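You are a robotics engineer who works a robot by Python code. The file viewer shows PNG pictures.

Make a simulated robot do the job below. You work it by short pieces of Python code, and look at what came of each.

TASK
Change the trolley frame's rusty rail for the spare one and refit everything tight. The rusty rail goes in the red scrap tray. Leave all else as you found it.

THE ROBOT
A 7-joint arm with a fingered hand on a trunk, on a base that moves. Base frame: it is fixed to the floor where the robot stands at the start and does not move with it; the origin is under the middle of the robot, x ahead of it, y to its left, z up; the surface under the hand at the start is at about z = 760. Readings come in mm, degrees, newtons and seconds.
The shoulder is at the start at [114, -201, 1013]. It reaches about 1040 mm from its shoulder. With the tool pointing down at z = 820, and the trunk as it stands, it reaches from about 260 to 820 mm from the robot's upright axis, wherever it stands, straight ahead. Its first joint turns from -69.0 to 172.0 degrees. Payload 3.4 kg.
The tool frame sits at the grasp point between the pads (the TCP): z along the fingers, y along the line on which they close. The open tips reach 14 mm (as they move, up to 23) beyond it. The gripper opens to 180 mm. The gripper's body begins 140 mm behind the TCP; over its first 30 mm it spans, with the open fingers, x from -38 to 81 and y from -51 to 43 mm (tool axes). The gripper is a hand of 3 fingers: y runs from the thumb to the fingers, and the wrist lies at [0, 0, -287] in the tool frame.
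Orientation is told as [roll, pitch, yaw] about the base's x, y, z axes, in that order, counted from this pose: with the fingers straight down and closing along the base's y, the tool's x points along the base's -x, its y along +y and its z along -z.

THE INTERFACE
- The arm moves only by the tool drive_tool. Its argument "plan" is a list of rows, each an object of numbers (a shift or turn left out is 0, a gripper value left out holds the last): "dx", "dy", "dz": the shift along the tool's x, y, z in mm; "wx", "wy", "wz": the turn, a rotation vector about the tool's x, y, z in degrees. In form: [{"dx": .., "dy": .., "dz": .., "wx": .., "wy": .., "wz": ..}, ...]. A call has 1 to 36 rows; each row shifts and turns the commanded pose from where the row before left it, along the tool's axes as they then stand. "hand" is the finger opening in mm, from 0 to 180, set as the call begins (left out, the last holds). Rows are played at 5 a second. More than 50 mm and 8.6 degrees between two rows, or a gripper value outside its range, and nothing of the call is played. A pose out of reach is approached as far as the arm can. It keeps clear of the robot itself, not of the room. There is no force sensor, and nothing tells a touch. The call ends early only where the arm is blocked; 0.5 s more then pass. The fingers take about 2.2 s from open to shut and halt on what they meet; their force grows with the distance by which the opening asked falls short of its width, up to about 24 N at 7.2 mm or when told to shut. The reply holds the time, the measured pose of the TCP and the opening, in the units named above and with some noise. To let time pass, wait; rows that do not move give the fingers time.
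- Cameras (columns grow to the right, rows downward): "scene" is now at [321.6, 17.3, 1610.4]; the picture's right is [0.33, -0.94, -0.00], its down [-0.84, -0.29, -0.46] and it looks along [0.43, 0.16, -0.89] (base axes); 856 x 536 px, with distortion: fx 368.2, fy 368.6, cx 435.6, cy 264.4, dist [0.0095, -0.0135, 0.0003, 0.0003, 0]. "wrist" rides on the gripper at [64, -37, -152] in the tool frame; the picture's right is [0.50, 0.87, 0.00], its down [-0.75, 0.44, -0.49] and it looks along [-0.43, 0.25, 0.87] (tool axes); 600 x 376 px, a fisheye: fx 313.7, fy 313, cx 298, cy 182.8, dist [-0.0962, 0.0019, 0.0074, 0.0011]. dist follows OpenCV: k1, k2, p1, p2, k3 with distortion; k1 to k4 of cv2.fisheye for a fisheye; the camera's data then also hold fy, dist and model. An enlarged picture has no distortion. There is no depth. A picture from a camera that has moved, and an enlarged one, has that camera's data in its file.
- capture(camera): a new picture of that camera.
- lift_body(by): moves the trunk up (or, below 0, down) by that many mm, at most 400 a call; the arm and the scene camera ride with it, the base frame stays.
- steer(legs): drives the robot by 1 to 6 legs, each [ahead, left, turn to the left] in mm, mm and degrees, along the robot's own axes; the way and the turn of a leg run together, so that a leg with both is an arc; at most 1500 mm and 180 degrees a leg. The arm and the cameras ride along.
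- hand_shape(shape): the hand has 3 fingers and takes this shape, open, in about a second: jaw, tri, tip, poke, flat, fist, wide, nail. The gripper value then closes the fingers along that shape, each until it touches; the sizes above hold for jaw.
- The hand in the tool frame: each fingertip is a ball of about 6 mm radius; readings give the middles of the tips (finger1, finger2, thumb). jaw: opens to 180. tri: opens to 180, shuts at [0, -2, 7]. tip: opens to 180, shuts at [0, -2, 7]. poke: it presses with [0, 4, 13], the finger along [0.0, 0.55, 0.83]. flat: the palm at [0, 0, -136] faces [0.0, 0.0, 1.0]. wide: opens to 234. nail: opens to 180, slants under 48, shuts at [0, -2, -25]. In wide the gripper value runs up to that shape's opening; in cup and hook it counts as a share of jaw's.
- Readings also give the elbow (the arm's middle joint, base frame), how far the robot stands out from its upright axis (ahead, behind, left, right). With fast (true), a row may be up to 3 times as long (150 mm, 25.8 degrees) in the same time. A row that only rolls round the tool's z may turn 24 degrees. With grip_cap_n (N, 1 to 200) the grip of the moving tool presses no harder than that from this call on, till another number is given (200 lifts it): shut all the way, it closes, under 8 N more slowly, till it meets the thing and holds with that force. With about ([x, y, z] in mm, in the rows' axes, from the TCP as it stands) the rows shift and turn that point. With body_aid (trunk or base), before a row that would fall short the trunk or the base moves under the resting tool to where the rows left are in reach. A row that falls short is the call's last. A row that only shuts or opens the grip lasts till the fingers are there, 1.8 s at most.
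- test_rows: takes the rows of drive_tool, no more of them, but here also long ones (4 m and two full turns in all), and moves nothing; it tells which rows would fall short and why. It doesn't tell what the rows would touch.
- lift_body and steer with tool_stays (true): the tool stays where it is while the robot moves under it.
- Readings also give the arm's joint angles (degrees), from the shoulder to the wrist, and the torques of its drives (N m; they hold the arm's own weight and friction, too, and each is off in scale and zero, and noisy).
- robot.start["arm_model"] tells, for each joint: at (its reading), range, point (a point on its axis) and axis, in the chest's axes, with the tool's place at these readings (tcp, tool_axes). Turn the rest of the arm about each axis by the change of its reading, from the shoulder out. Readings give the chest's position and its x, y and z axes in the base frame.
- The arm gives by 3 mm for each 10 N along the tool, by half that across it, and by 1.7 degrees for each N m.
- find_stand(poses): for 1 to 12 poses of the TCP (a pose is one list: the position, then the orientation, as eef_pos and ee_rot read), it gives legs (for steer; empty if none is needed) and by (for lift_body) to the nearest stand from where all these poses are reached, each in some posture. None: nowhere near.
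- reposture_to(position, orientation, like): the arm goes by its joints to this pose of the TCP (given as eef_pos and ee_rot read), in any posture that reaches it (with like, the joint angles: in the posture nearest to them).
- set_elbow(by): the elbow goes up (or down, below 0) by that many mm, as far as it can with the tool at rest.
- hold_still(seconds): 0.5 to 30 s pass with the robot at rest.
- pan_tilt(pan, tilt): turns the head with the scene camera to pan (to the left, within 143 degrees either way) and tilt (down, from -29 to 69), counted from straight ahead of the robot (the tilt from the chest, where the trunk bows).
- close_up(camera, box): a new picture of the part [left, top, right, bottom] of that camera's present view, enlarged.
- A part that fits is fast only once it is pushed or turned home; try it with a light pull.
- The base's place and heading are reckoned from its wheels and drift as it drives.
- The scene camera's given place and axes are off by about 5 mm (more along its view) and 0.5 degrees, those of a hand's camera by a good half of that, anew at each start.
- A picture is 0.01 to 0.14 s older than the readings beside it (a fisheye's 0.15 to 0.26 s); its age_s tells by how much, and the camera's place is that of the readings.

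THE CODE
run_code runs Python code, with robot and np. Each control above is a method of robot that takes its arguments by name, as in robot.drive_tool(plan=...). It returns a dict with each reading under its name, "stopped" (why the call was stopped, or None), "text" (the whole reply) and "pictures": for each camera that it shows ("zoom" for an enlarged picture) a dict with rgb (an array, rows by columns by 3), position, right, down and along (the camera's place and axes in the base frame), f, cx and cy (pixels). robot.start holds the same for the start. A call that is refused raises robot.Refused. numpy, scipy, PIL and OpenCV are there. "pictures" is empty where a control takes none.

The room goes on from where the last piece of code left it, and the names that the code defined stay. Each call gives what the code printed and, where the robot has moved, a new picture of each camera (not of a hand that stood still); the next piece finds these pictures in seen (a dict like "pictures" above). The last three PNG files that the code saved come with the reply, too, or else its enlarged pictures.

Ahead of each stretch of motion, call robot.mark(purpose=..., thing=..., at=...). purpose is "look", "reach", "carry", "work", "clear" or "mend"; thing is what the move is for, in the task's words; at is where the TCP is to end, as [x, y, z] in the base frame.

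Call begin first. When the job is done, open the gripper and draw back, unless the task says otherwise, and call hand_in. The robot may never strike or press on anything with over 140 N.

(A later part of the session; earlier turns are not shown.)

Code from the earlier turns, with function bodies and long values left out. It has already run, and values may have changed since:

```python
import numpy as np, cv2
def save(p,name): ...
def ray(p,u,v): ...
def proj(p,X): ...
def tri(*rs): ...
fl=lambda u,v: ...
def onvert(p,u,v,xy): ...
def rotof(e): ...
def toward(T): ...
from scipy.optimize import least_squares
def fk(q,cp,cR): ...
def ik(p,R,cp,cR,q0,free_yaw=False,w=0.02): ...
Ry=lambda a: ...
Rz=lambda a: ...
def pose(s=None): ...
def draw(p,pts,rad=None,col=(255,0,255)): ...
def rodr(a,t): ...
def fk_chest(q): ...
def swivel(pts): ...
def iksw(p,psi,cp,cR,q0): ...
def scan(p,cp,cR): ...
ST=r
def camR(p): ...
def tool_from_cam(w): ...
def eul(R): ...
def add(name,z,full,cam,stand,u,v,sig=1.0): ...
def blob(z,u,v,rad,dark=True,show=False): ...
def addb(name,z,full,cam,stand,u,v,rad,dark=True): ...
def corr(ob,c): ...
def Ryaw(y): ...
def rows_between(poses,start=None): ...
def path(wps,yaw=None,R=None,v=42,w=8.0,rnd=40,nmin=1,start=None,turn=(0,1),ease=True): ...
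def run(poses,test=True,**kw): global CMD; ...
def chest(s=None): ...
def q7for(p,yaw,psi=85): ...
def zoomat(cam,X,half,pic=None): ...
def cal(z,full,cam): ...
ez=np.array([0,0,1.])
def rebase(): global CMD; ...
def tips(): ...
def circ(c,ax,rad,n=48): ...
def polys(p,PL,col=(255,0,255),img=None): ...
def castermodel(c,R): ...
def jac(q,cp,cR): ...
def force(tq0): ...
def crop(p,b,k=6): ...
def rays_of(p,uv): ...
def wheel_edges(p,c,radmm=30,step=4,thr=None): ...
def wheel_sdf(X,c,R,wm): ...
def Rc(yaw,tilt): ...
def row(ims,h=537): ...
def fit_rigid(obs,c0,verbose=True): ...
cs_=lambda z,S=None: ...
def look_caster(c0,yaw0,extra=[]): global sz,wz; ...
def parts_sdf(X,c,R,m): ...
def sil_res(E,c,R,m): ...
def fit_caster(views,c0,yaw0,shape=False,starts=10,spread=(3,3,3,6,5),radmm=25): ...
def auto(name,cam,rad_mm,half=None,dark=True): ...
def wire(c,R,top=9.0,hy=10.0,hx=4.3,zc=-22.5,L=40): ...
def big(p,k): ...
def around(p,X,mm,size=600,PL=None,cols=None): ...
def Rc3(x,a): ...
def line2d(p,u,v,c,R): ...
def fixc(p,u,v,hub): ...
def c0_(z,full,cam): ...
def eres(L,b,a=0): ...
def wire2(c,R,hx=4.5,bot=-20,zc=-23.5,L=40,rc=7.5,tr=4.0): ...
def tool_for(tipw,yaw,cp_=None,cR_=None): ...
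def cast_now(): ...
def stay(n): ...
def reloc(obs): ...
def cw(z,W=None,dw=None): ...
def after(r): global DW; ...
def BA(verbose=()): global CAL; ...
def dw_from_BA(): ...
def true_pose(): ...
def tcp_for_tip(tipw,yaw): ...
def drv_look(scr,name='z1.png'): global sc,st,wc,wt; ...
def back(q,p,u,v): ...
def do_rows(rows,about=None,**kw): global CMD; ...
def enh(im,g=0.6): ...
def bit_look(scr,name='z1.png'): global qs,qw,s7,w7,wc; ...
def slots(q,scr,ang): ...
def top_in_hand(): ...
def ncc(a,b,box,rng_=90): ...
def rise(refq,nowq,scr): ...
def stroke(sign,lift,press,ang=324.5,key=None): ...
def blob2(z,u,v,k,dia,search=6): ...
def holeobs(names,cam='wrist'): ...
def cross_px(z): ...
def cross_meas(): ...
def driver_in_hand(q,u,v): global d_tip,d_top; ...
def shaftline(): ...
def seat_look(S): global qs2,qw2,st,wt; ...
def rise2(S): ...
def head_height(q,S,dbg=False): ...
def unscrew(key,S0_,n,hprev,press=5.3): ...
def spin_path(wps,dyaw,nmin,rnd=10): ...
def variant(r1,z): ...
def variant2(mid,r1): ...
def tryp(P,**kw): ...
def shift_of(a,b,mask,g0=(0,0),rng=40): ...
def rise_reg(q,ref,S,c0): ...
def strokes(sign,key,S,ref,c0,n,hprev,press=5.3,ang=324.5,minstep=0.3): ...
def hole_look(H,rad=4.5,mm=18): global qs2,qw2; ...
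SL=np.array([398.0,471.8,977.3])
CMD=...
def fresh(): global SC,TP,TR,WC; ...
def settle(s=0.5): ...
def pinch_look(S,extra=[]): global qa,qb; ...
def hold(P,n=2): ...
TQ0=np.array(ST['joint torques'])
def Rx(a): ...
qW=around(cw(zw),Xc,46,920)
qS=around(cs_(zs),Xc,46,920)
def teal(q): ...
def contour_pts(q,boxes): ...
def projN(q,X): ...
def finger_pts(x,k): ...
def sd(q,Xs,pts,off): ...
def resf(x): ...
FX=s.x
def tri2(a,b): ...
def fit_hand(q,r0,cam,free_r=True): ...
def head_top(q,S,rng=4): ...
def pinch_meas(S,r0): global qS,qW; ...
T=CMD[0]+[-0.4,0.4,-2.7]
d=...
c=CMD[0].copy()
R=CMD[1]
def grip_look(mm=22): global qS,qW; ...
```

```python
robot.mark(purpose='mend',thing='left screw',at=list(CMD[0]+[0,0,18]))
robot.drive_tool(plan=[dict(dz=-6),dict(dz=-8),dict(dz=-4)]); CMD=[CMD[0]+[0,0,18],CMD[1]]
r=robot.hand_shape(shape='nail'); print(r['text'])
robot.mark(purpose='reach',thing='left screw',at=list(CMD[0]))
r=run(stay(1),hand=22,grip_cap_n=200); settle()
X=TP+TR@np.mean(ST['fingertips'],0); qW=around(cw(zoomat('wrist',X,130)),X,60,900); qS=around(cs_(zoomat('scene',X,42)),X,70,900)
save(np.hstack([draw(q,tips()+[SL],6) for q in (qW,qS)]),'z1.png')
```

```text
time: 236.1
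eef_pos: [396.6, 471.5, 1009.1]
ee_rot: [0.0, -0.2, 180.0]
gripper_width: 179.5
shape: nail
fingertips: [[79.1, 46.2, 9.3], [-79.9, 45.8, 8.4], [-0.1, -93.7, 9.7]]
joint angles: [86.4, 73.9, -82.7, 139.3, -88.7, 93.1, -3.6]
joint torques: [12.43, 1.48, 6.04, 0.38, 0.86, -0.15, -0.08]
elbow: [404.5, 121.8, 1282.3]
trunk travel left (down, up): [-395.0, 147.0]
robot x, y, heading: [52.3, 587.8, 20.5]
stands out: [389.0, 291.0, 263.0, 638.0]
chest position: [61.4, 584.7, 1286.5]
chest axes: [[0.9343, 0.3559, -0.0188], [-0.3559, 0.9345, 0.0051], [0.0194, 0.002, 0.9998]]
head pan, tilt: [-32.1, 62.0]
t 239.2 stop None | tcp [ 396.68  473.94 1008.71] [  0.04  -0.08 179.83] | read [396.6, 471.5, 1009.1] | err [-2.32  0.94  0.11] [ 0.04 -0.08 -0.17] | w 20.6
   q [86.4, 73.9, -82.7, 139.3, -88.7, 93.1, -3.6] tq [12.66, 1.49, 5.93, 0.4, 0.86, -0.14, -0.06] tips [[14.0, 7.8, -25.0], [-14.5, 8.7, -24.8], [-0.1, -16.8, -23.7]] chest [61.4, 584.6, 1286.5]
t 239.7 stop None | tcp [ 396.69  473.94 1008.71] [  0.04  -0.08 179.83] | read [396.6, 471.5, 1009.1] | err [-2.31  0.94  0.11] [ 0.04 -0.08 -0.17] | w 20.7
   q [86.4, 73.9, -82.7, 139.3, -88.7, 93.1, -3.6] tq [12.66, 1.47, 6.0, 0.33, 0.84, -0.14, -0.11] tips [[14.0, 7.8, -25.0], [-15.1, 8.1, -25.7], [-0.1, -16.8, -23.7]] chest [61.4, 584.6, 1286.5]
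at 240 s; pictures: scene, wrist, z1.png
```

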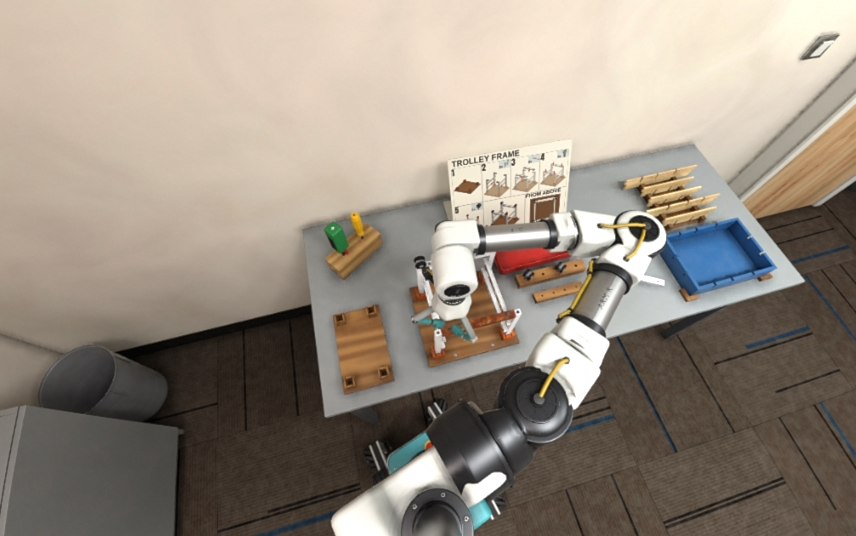

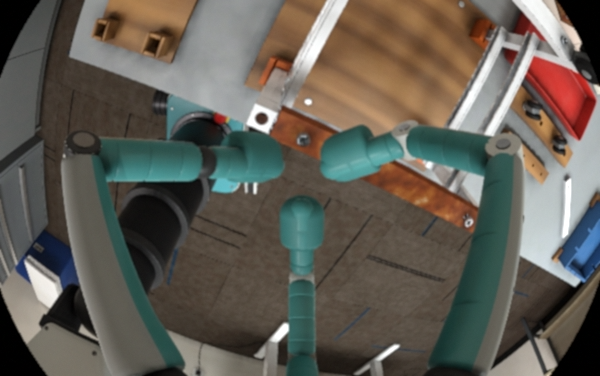

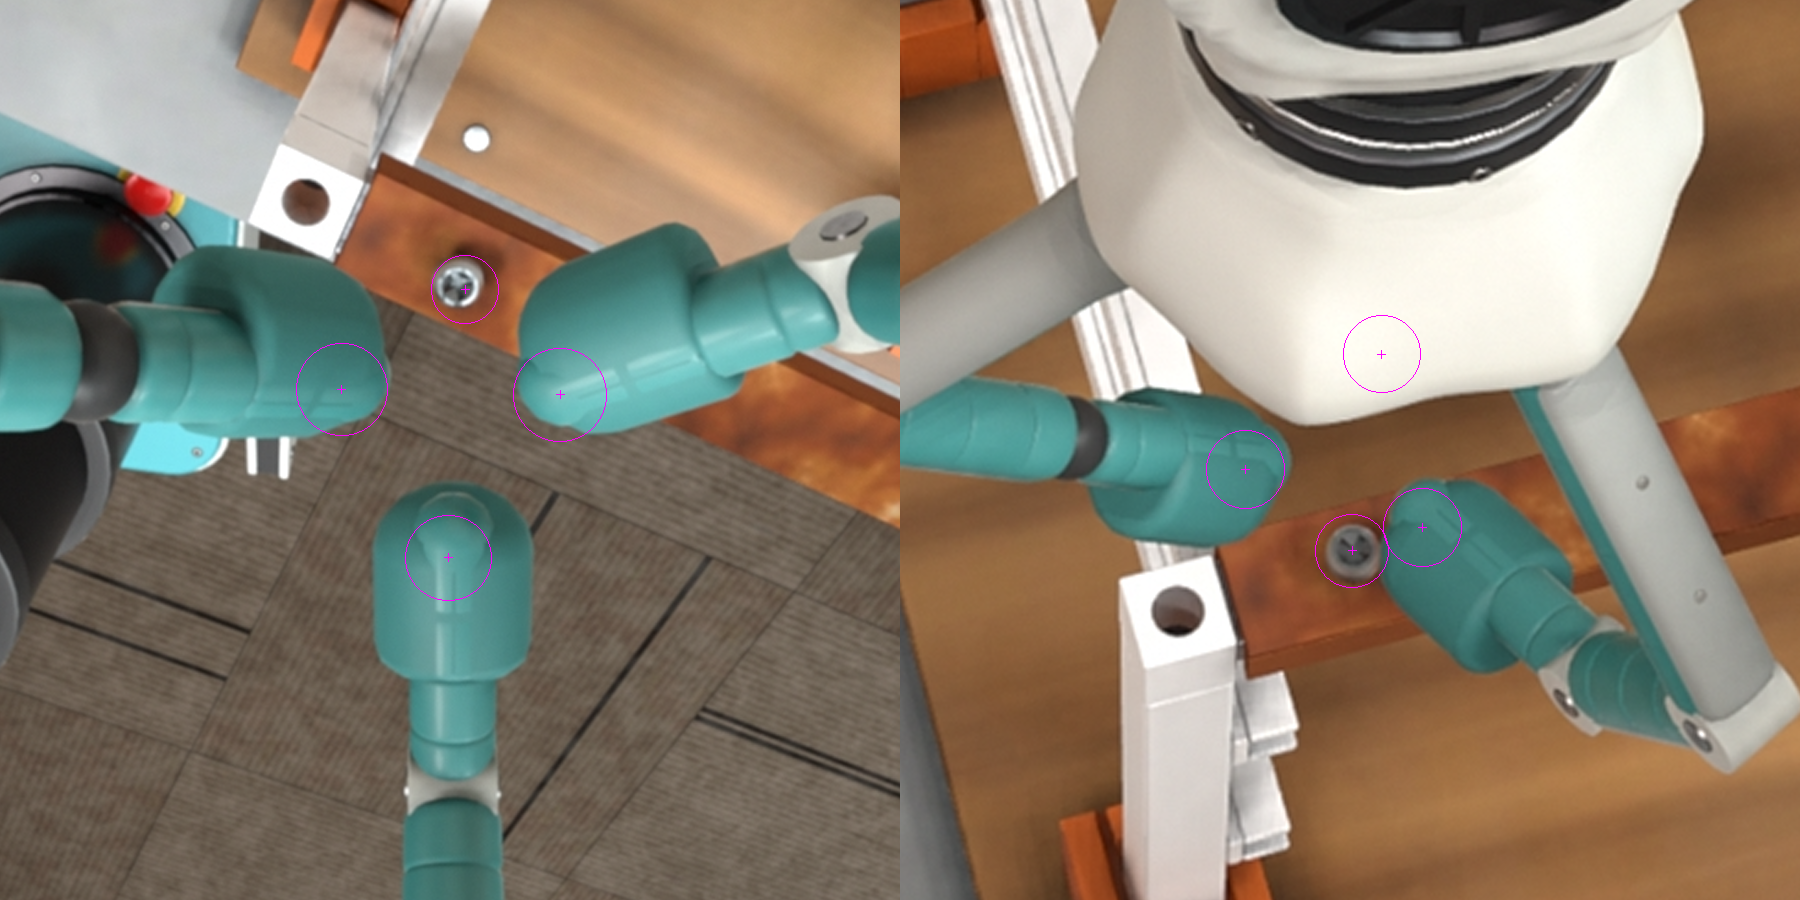

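```python
TQ0=np.array(ST['joint torques']); T=np.array([399.4,472.2,961.0]); R=CMD[1]
robot.mark(purpose='reach',thing='left screw',at=[398,472,954])
r=run(hold(path([T],v=14,nmin=5),3)); print(force(TQ0))
def nail_look(S,mm=30):
    global qW,qS
    X=TP+TR@[0,0,-22]; qW=around(cw(zoomat('wrist',X,mm*2.4)),X,mm,900); qS=around(cs_(zoomat('scene',X,max(12,mm*.65))),X,mm,900)
    save(np.hstack([polys(q,[circ(S,ez,3)],img=enh(q['rgb'],.8)) for q in (qW,qS)]),'z1.png')
nail_look(SL)
```

```text
t 241.6 stop None | tcp [399.4  471.69 961.65] [ -0.06  -0.17 179.92] | read [396.5, 471.5, 961.5] | err [-0.   -0.51  0.65] [-0.06 -0.17 -0.08] | w 20.7
   q [81.1, 74.0, -87.0, 138.9, -96.7, 88.0, -4.1] tq [12.28, 3.01, 6.11, 1.76, 0.86, -0.15, -0.11] tips [[14.0, 7.8, -25.0], [-15.1, 8.1, -25.7], [-0.1, -16.8, -23.7]] chest [62.0, 584.6, 1291.1]
[-0.46 -0.02  0.11]
at 242 s; pictures: scene, wrist, z1.png
```

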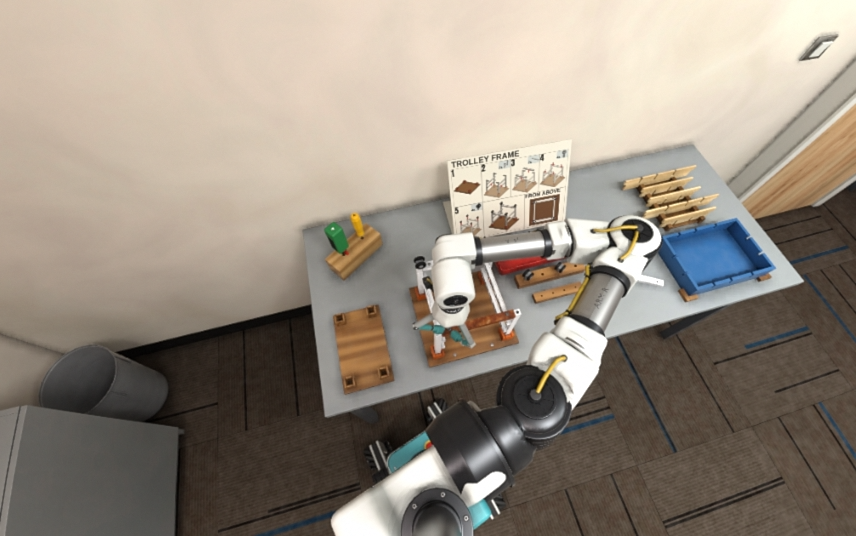

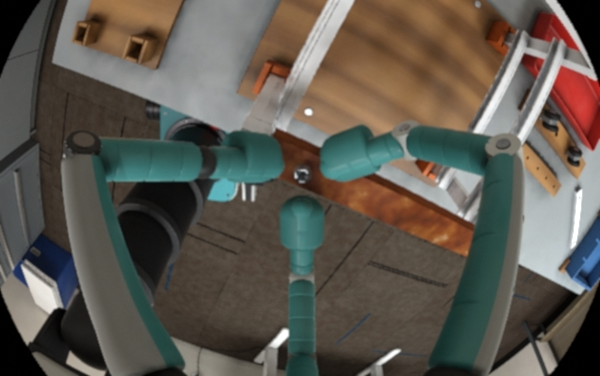

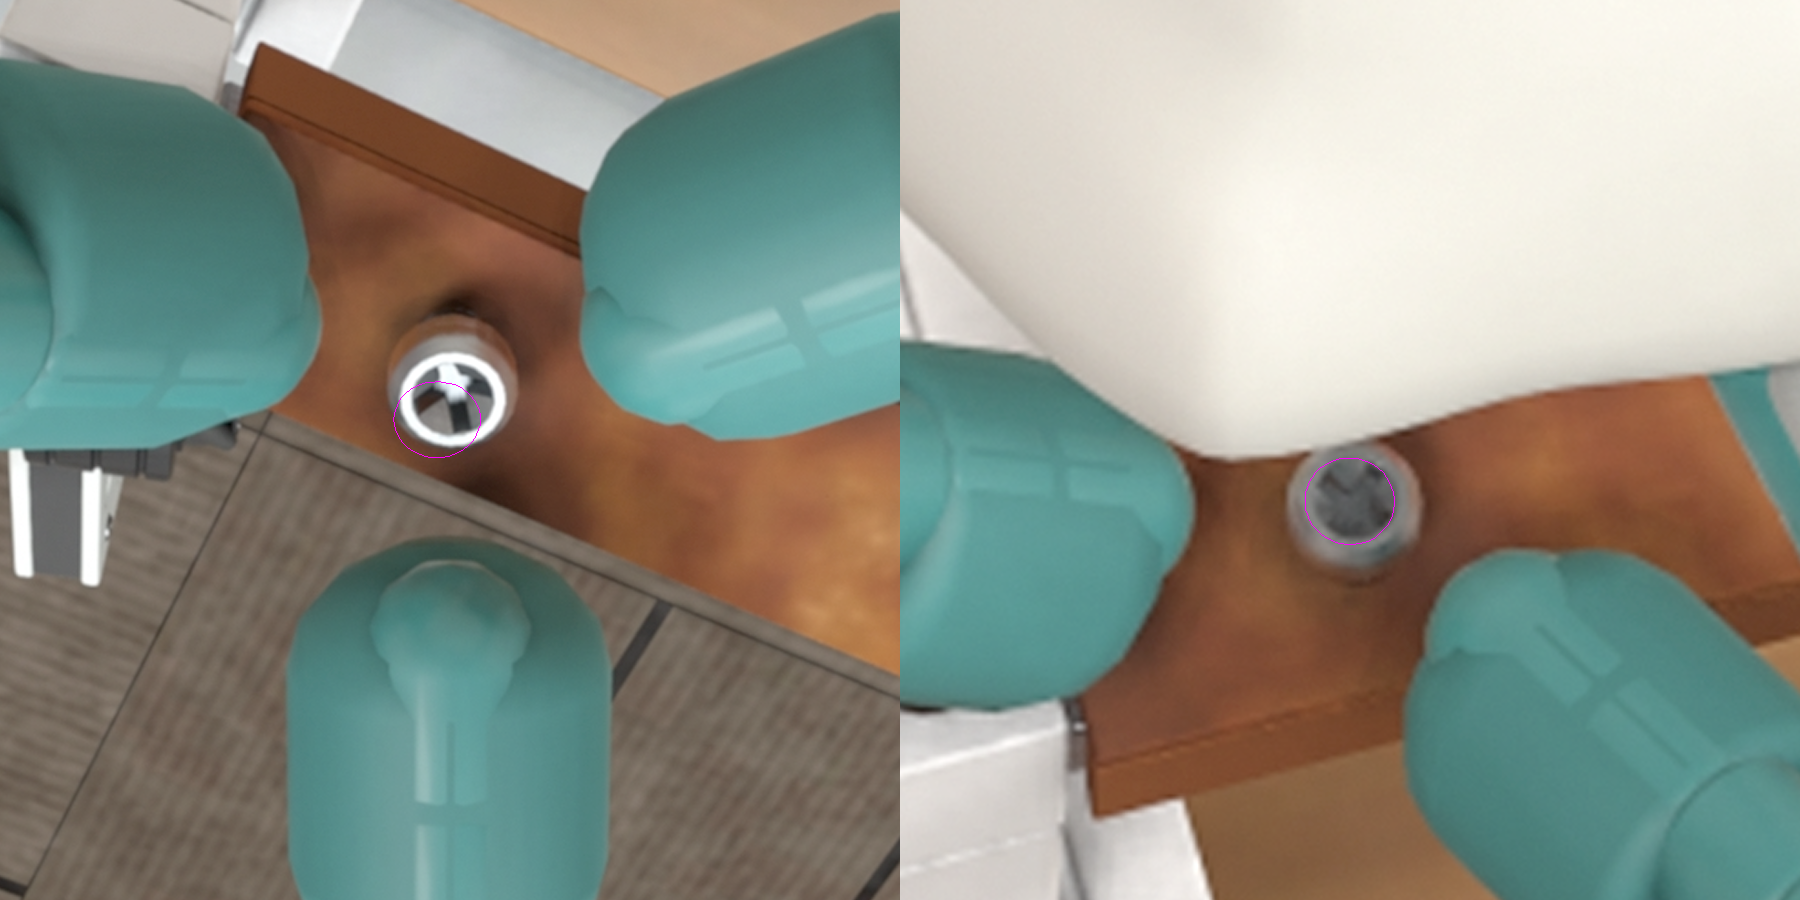

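```python
FN=FX.copy(); FN[1]=-25.4; FN[3]=80
def fit_hand(q,r0,cam,F=None,free_al=False):
    F=FN if F is None else F
    m=(teal(q)>0.04).astype(np.uint8); cs,_=cv2.findContours(m,cv2.RETR_LIST,cv2.CHAIN_APPROX_NONE); P=np.vstack([c[:,0] for c in cs if len(c)>200]).astype(float)[::4]
    cen=TP+TR@[0,0,F[1]]; k=q['f']/((cen-q['position'])@q['along']); c0=proj(q,cen); P=P[np.linalg.norm(P-c0,axis=1)<(r0+(16 if free_al else 8))*k]; H,W=m.shape; P=P[(P.min(1)>3)&(P[:,0]<W-4)&(P[:,1]<H-4)]
    if cam=='scene':
        wh=cv2.dilate((q['rgb'].min(2)>185).astype(np.uint8),np.ones((15,15),np.uint8)); P=P[wh[P[:,1].astype(int),P[:,0].astype(int)]==0]
    def res(y):
        x=F.copy(); x[0]=y[2]; x[3]=y[3]
        return np.r_[np.min([sd(q,Xs,P,y[:2]*k) for j in range(3) for Xs in finger_pts(x,j)],0)/k,(y[2]-r0)*(1 if cam=='wrist' else 6),(y[3]-F[3])*(0.01 if free_al else 3)]
    y0=np.array([-0.1,-2.25,r0,F[3]]) if cam=='wrist' else np.array([0,1.0,r0,F[3]])
    s=least_squares(res,y0,loss='cauchy',f_scale=.3,x_scale=[1,1,1,5]); return c0+s.x[:2]*k,s.x
print(fit_hand(qW,16.7,'wrist',free_al=True),fit_hand(qS,16.7,'scene',free_al=True))
```

```text
(array([448.14, 437.48]), array([-0.15, -2.49, 16.87, 75.1 ])) (array([444.72, 459.71]), array([-0.46,  1.74, 17.18, 67.49]))
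at 242 s; pictures: none, as the robot has not moved
```

```python
FN[3]=73
def pinch_meas(S,r0,top=True):
    global qW,qS
    X=TP+TR@[0,0,-22]; qW=around(cw(zoomat('wrist',X,74)),X,30,900); qS=around(cs_(zoomat('scene',X,20)),X,30,900)
    uw,yw=fit_hand(qW,r0,'wrist'); us,ys=fit_hand(qS,r0,'scene'); B=tri2(ray(qW,*uw),ray(qS,*us))
    hw=head_top(qW,S); hs=head_top(qS,S,1.5); H=tri2(ray(qW,*hw),ray(qS,*hs))
    ims=[]
    for q,u,h in ((qW,uw,hw),(qS,us,hs)):
        im=q['rgb'].copy(); cv2.drawMarker(im,tuple(int(a) for a in u),(255,0,255),cv2.MARKER_CROSS,30); cv2.circle(im,tuple(int(a) for a in h),44,(255,255,0),1); ims.append(im)
    save(np.hstack(ims),'z1.png'); print('fit',yw,ys,'| balls',B[0],np.round(B[1][0],2),'| top',H[0],np.round(H[1][0],2),'| balls-top',B[0]-H[0]); return B[0]-H[0]
d=pinch_meas(SL,16.8)
```

```text
fit [-0.11 -2.44 16.88 75.66] [-0.4   1.34 17.39 72.99] | balls [399.59 471.86 982.39] 0.04 | top [398.93 471.13 974.99] 0.03 | balls-top [0.66 0.73 7.4 ]
at 242 s; pictures: z1.png
```

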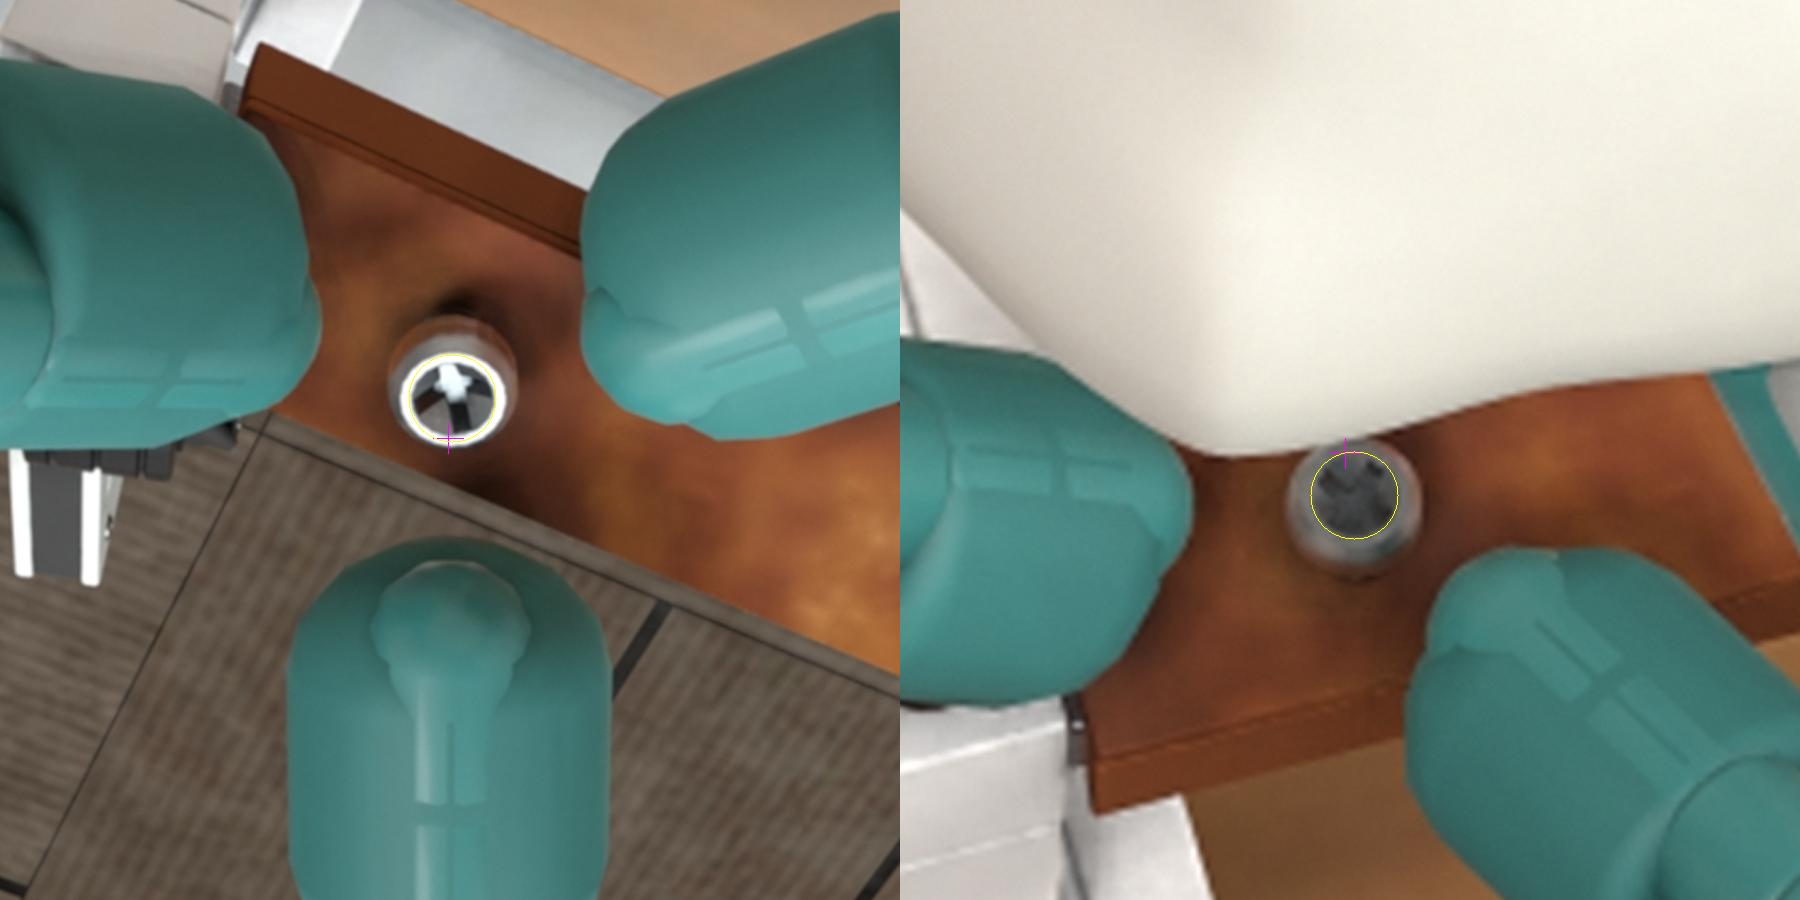

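```python
T=CMD[0]+[-0.6,-0.7,-4.5]
r=run(hold([(T,R)],1)); F=force(TQ0); print(F)
if F[2]>-2.5:
    T=T+[0,0,-4.5]; r=run(hold([(T,R)],3)); F=force(TQ0); print(F)
else: settle()
d=pinch_meas(SL,16.8)
```

```text
t 242.2 stop None | tcp [397.55 470.14 957.34] [ -0.05  -0.16 179.96] | read [396.2, 469.9, 956.3] | err [-1.25 -1.36  0.84] [-0.05 -0.16 -0.04] | w 20.7
   q [80.6, 74.1, -87.3, 138.9, -97.4, 87.6, -4.1] tq [12.14, 3.23, 5.84, 1.34, 0.76, -0.23, -0.12] tips [[14.0, 7.8, -25.0], [-15.1, 8.1, -25.7], [-0.1, -16.8, -23.7]] chest [62.0, 584.6, 1291.1]
[-0.26  0.21 -1.08]
t 243.2 stop None | tcp [399.14 471.15 952.64] [ -0.08  -0.17 179.83] | read [397.1, 470.8, 953.7] | err [ 0.34 -0.35  0.64] [-0.08 -0.17 -0.17] | w 21.5
   q [80.1, 74.0, -87.5, 138.8, -98.0, 87.1, -4.1] tq [10.86, 3.09, 4.66, 1.95, 0.91, -0.05, -0.16] tips [[14.0, 7.8, -25.0], [-15.1, 8.1, -25.7], [0.3, -16.7, -25.3]] chest [61.9, 584.8, 1291.1]
[-1.64 -0.29 -4.17]
fit [ 0.03 -2.4  16.62 72.98] [-0.92  1.88 17.12 72.99] | balls [399.17 471.5  973.14] 0.45 | top [399.33 470.77 974.56] 0.34 | balls-top [-0.15  0.73 -1.42]
at 243 s; pictures: scene, wrist, z1.png
```

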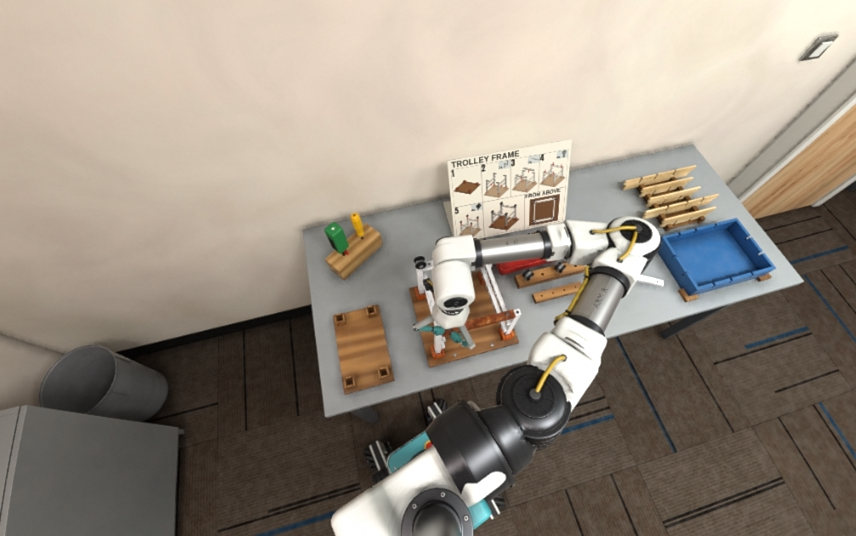

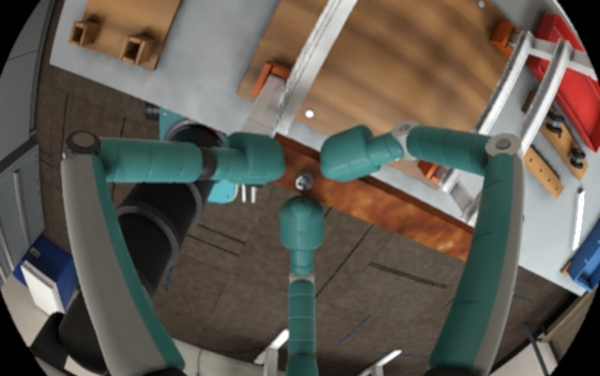

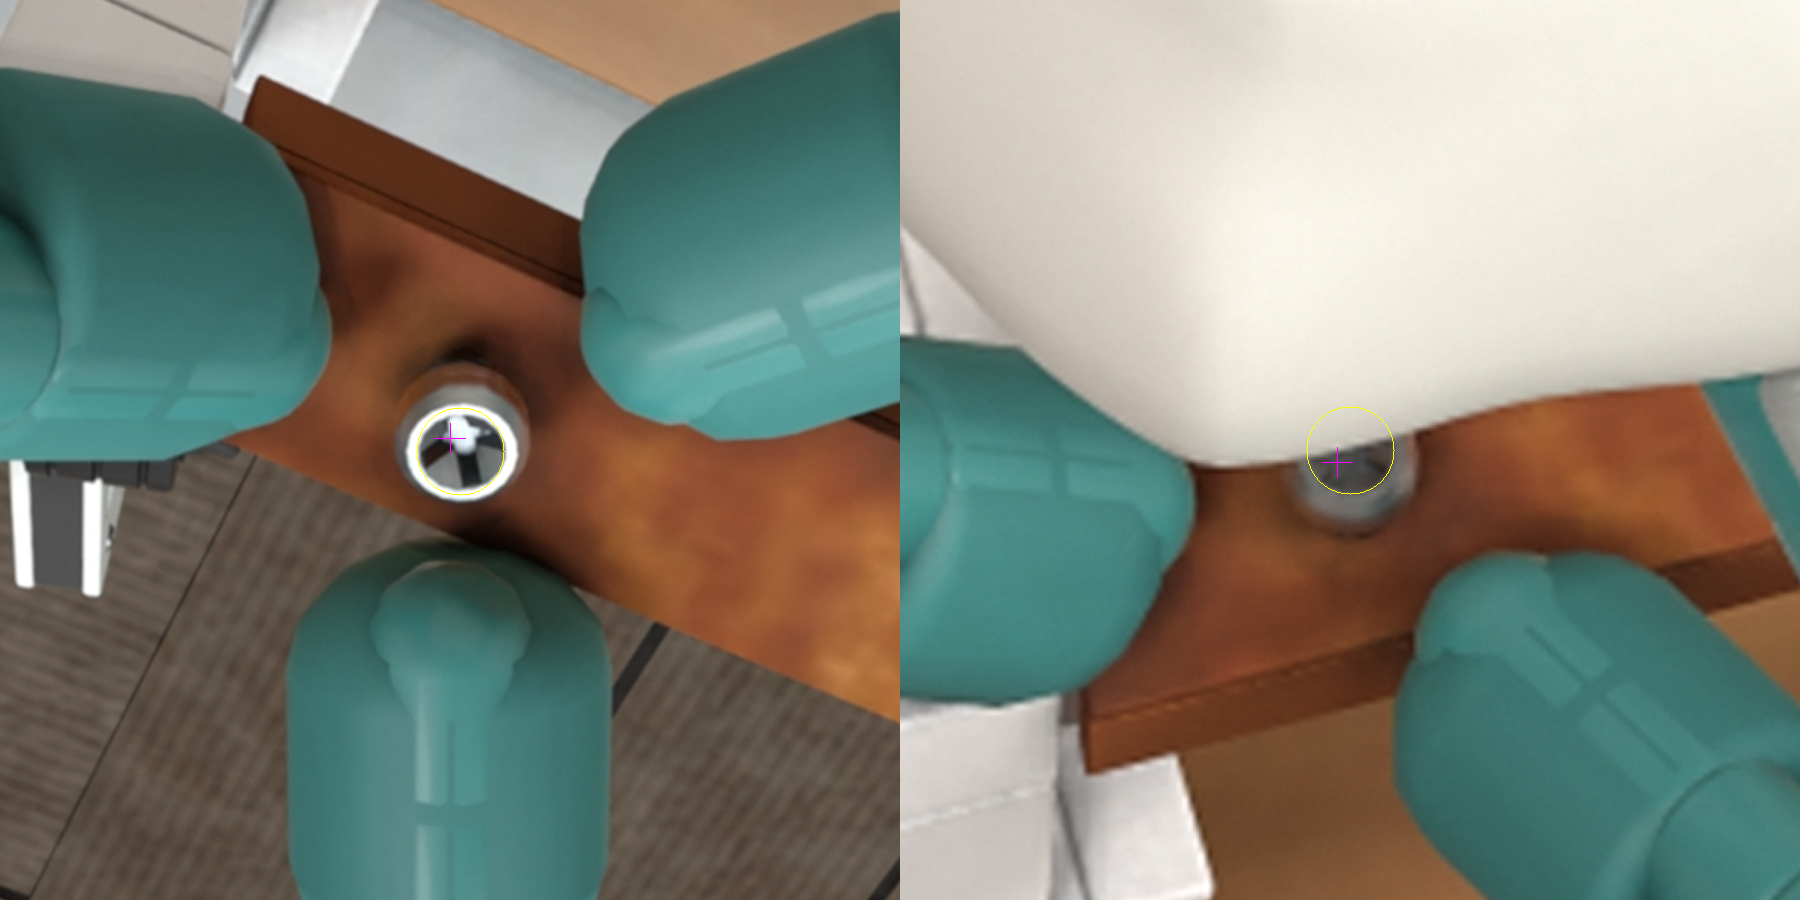

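```python
T=CMD[0]+[0.1,-0.3,1.8]
robot.mark(purpose='reach',thing='left screw',at=list(T))
r=run([(T,R)]); print(force(TQ0))
r=run(stay(1),hand=0,grip_cap_n=5); print(force(TQ0)); settle(); nail_look(SL,22)
```

```text
t 243.7 stop None | tcp [397.62 471.1  954.6 ] [ -0.08  -0.23 179.89] | read [396.8, 471.4, 954.7] | err [-1.28 -0.1   0.8 ] [-0.08 -0.23 -0.11] | w 21.5
   q [80.1, 74.2, -87.4, 138.7, -97.8, 87.2, -4.3] tq [12.24, 3.1, 5.53, 1.81, 0.7, -0.04, -0.12] tips [[14.0, 7.8, -25.0], [-15.1, 8.1, -25.7], [-0.6, -17.3, -24.7]] chest [61.6, 584.6, 1291.1]
[-0.4  -0.41 -1.57]
t 245.0 stop None | tcp [398.84 470.83 954.23] [ -0.07  -0.15 179.91] | read [396.5, 469.4, 953.6] | err [-0.06 -0.37  0.43] [-0.07 -0.15 -0.09] | w 7.1
   q [80.0, 74.1, -87.5, 138.7, -98.0, 87.2, -4.3] tq [12.11, 3.19, 5.78, 2.0, 0.93, -0.03, -0.07] tips [[6.8, 4.0, -25.3], [-8.1, 4.3, -26.4], [-0.1, -9.2, -25.4]] chest [61.9, 584.8, 1291.1]
[-0.88 -0.41 -0.26]
t 245.5 stop None | tcp [398.84 470.9  954.33] [ -0.06  -0.15 179.91] | read [396.6, 469.5, 953.7] | err [-0.06 -0.3   0.53] [-0.06 -0.15 -0.09] | w 7.0
   q [80.0, 74.1, -87.5, 138.7, -98.0, 87.2, -4.2] tq [12.47, 2.49, 5.59, 1.94, 0.93, 0.04, -0.07] tips [[6.8, 4.0, -25.3], [-7.3, 4.7, -25.3], [-0.1, -9.2, -25.4]] chest [62.0, 584.9, 1291.1]
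at 246 s; pictures: scene, wrist, z1.png
```

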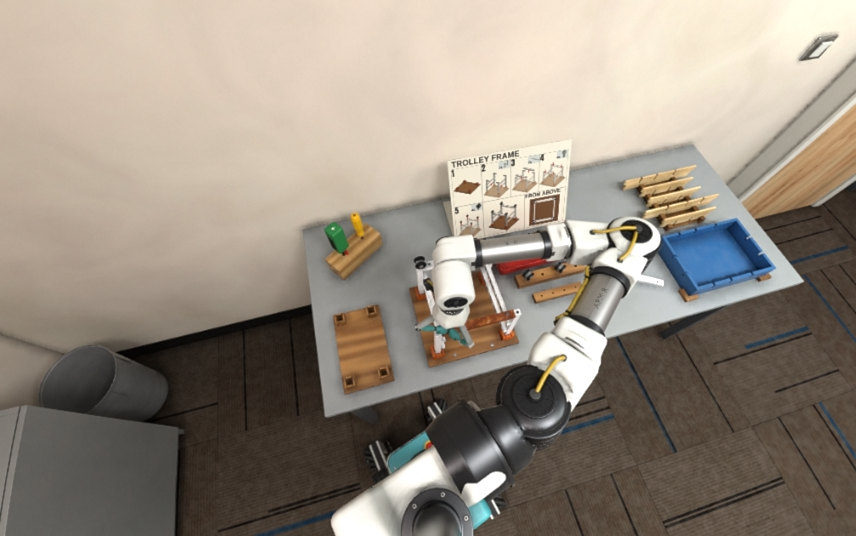

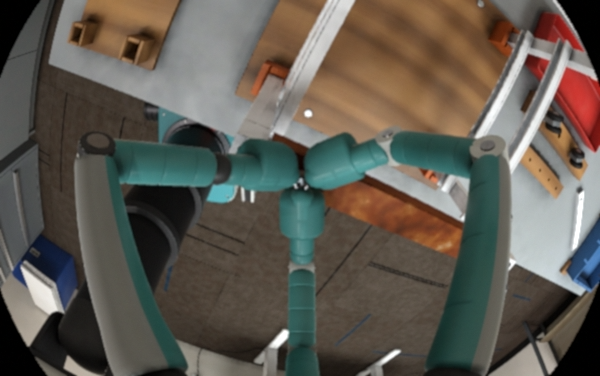

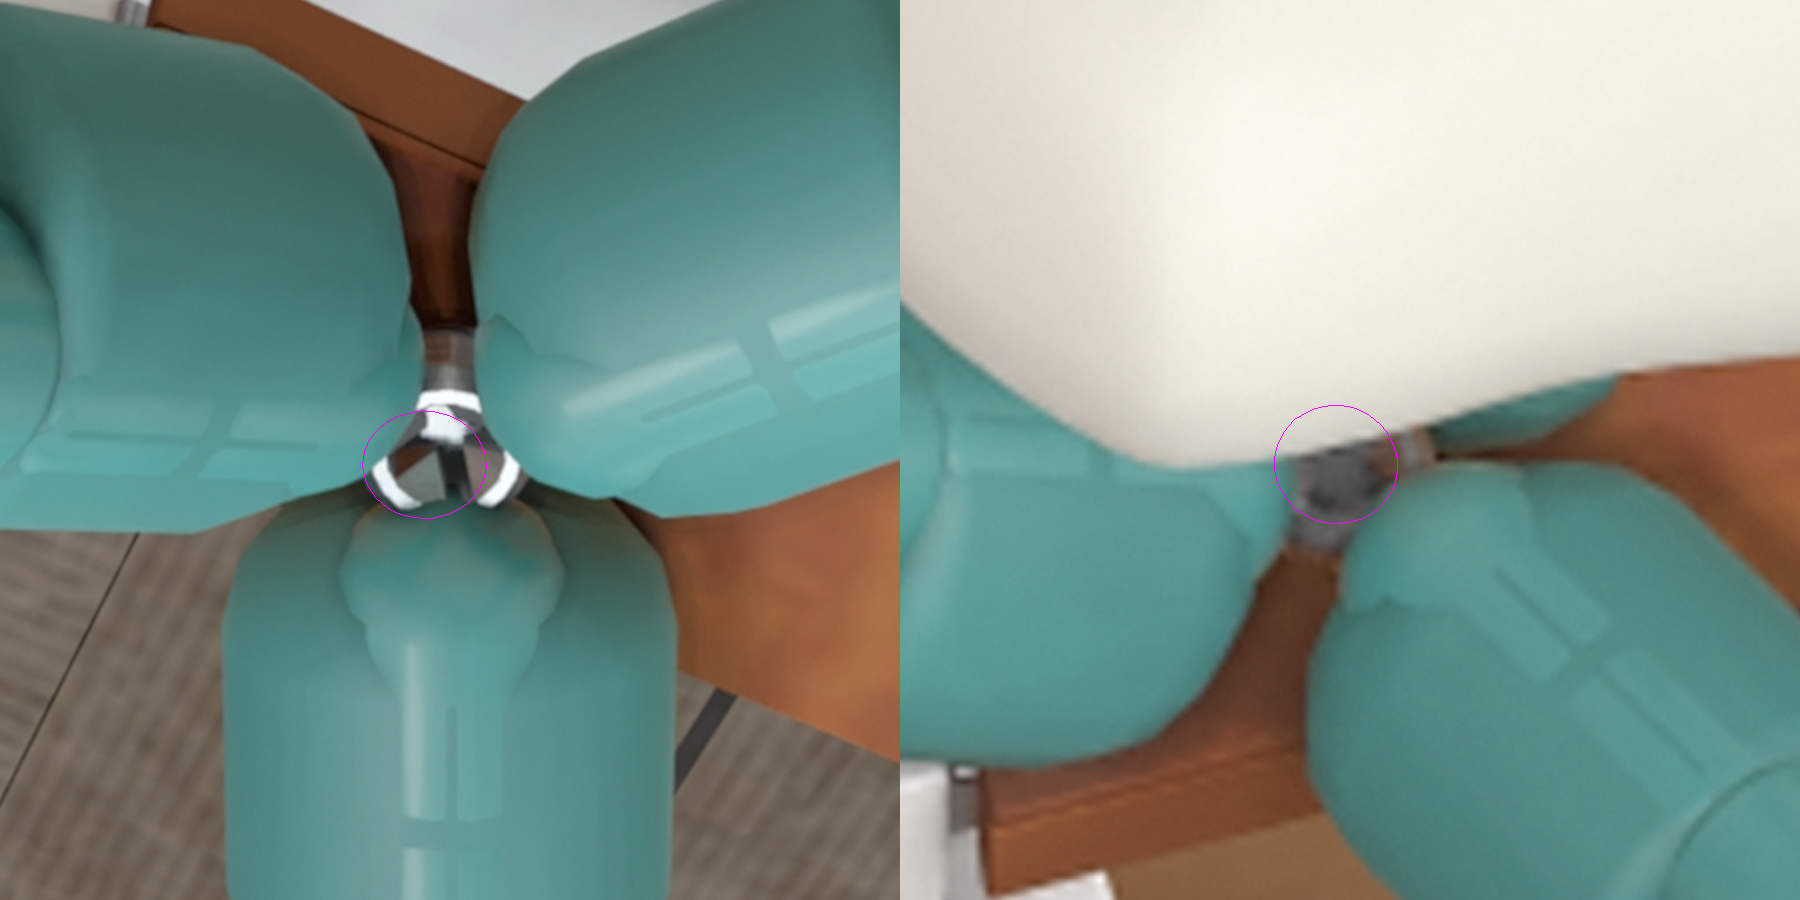

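```python
robot.mark(purpose='carry',thing='left screw',at=list(CMD[0]+[0,0,8]))
c=CMD[0].copy()
r=run(hold([(c+[0,0,3],R),(c+[0,0,8],R)],3)); print(force(TQ0)); nail_look(SL+[0,0,8],22)
```

```text
t 247.1 stop None | tcp [397.74 469.12 962.13] [ -0.04  -0.14 179.85] | read [397.1, 468.9, 962.0] | err [-1.16 -2.08  0.33] [-0.04 -0.14 -0.15] | w 0.0
   q [80.8, 74.4, -86.6, 139.0, -96.6, 88.1, -4.4] tq [11.96, 2.05, 5.91, 1.49, 0.79, -0.22, -0.08] tips [[4.5, 2.7, -24.3], [-5.0, 2.0, -25.9], [0.4, -5.9, -24.7]] chest [62.0, 584.6, 1291.1]
[-0.41  0.29 -1.08]
at 247 s; pictures: scene, wrist, z1.png
```

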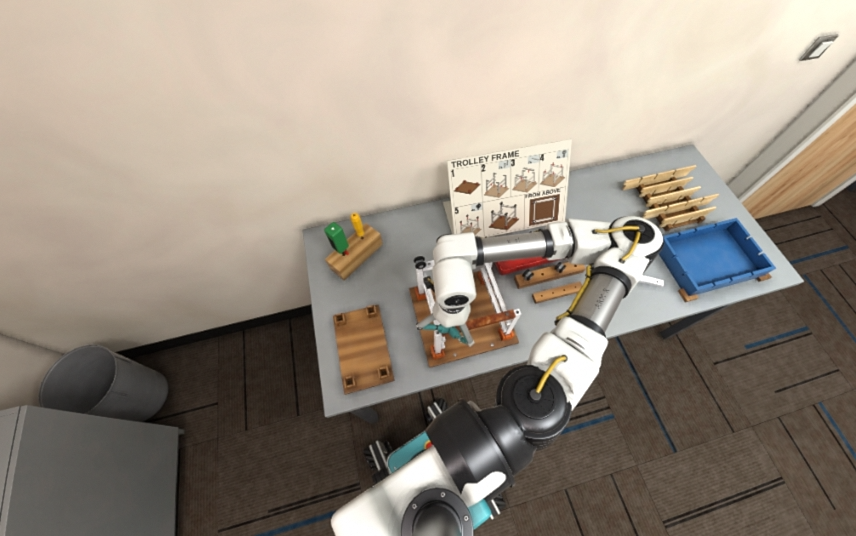

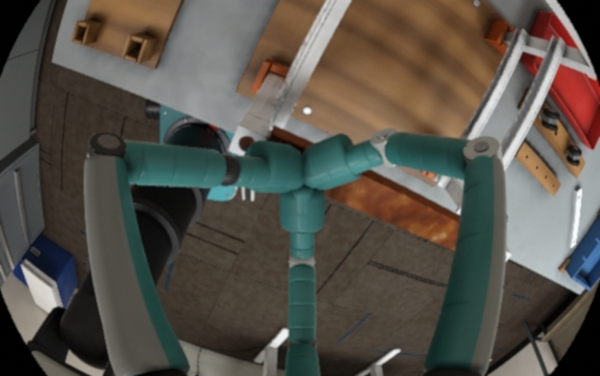

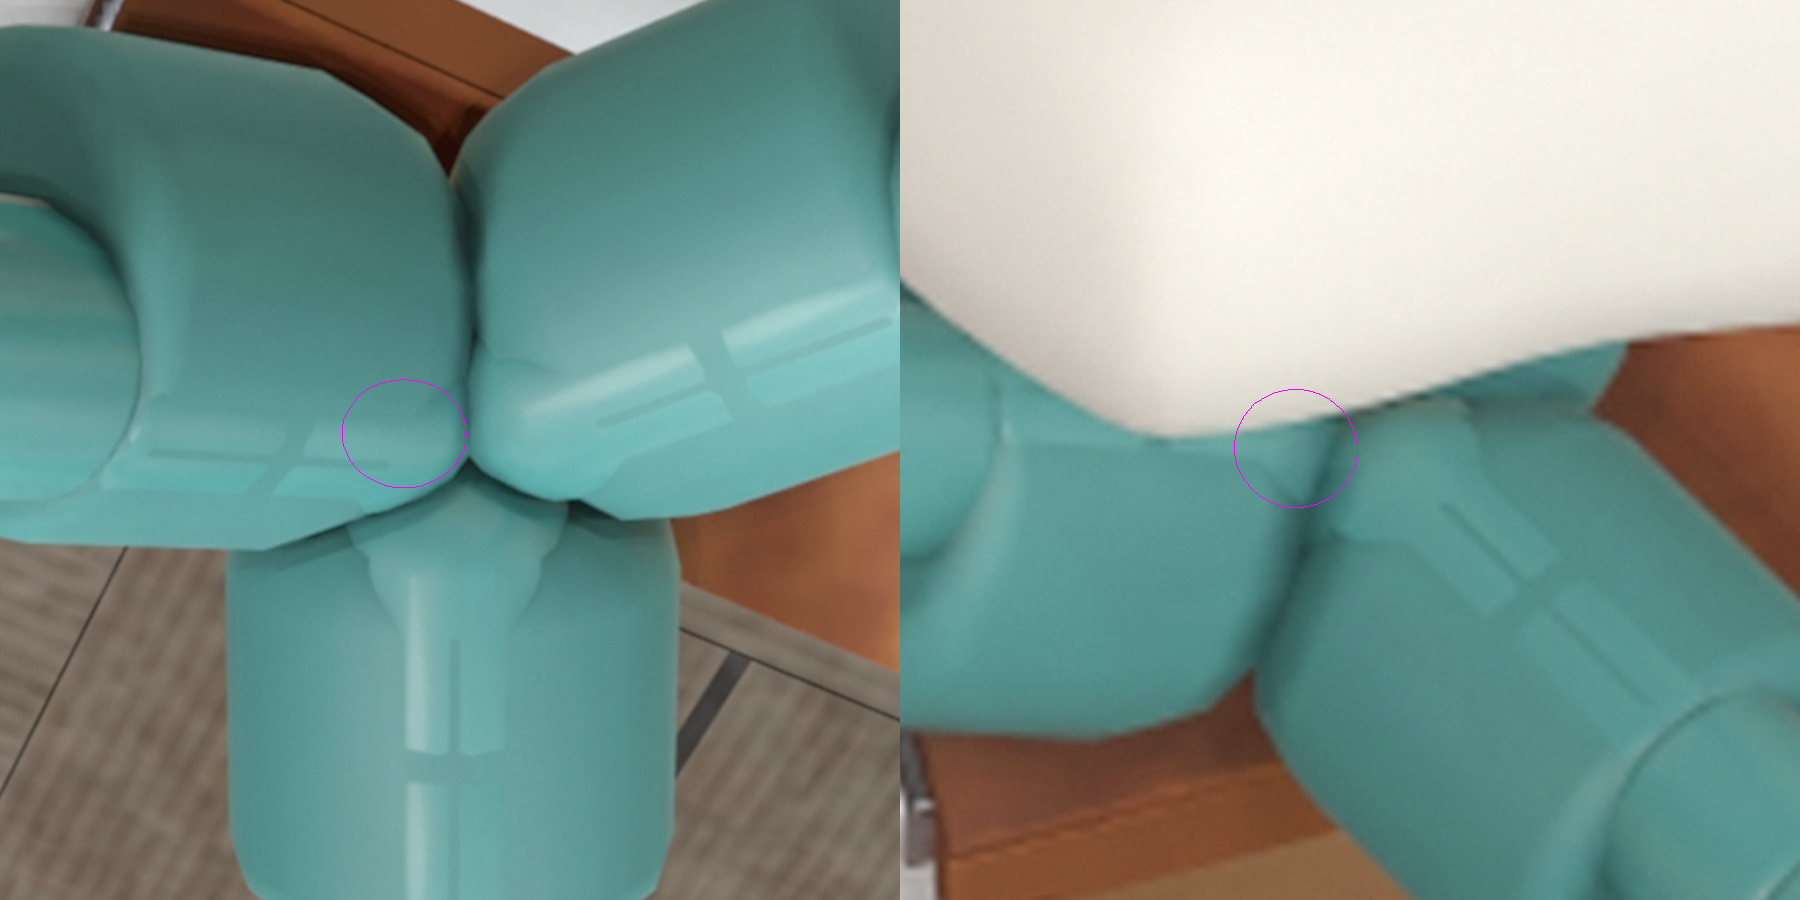

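```python
robot.mark(purpose='mend',thing='left screw',at=list(CMD[0]))
r=run(stay(1),hand=24,grip_cap_n=200); settle(); d=pinch_meas(SL,18.3)
zw=zoomat('wrist',SL,26); qa=around(cw(zw),SL-[0,0,4],13,900); zs=zoomat('scene',SL,12); qb=around(cs_(zs),SL-[0,0,4],13,900)
save(np.hstack([enh(qa['rgb'],.7),enh(qb['rgb'],.7)]),'z2.png')
```

```text
t 248.1 stop None | tcp [397.62 469.2  962.04] [ -0.04  -0.15 179.87] | read [397.0, 468.9, 961.9] | err [-1.28 -2.    0.24] [-0.04 -0.15 -0.13] | w 24.1
   q [80.8, 74.4, -86.7, 139.0, -96.6, 88.1, -4.4] tq [12.41, 2.35, 5.99, 1.4, 0.87, -0.19, -0.1] tips [[15.9, 8.8, -25.2], [-15.6, 9.1, -24.0], [0.1, -17.7, -25.4]] chest [62.0, 584.6, 1291.1]
t 248.6 stop None | tcp [397.63 469.2  962.04] [ -0.04  -0.14 179.87] | read [397.0, 469.0, 961.9] | err [-1.27 -2.    0.24] [-0.04 -0.14 -0.13] | w 24.1
   q [80.8, 74.4, -86.7, 139.0, -96.6, 88.1, -4.4] tq [12.48, 2.67, 5.89, 1.67, 0.9, -0.13, -0.09] tips [[15.9, 8.8, -25.2], [-15.6, 9.1, -24.0], [0.1, -17.7, -25.4]] chest [62.0, 584.6, 1291.1]
fit [ 0.02 -2.54 17.94 73.05] [-1.2   0.46 18.57 72.99] | balls [398.59 469.91 984.08] 0.22 | top [398.36 471.21 976.95] 0.32 | balls-top [ 0.23 -1.3   7.13]
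at 249 s; pictures: scene, wrist, z1.png, z2.png
```

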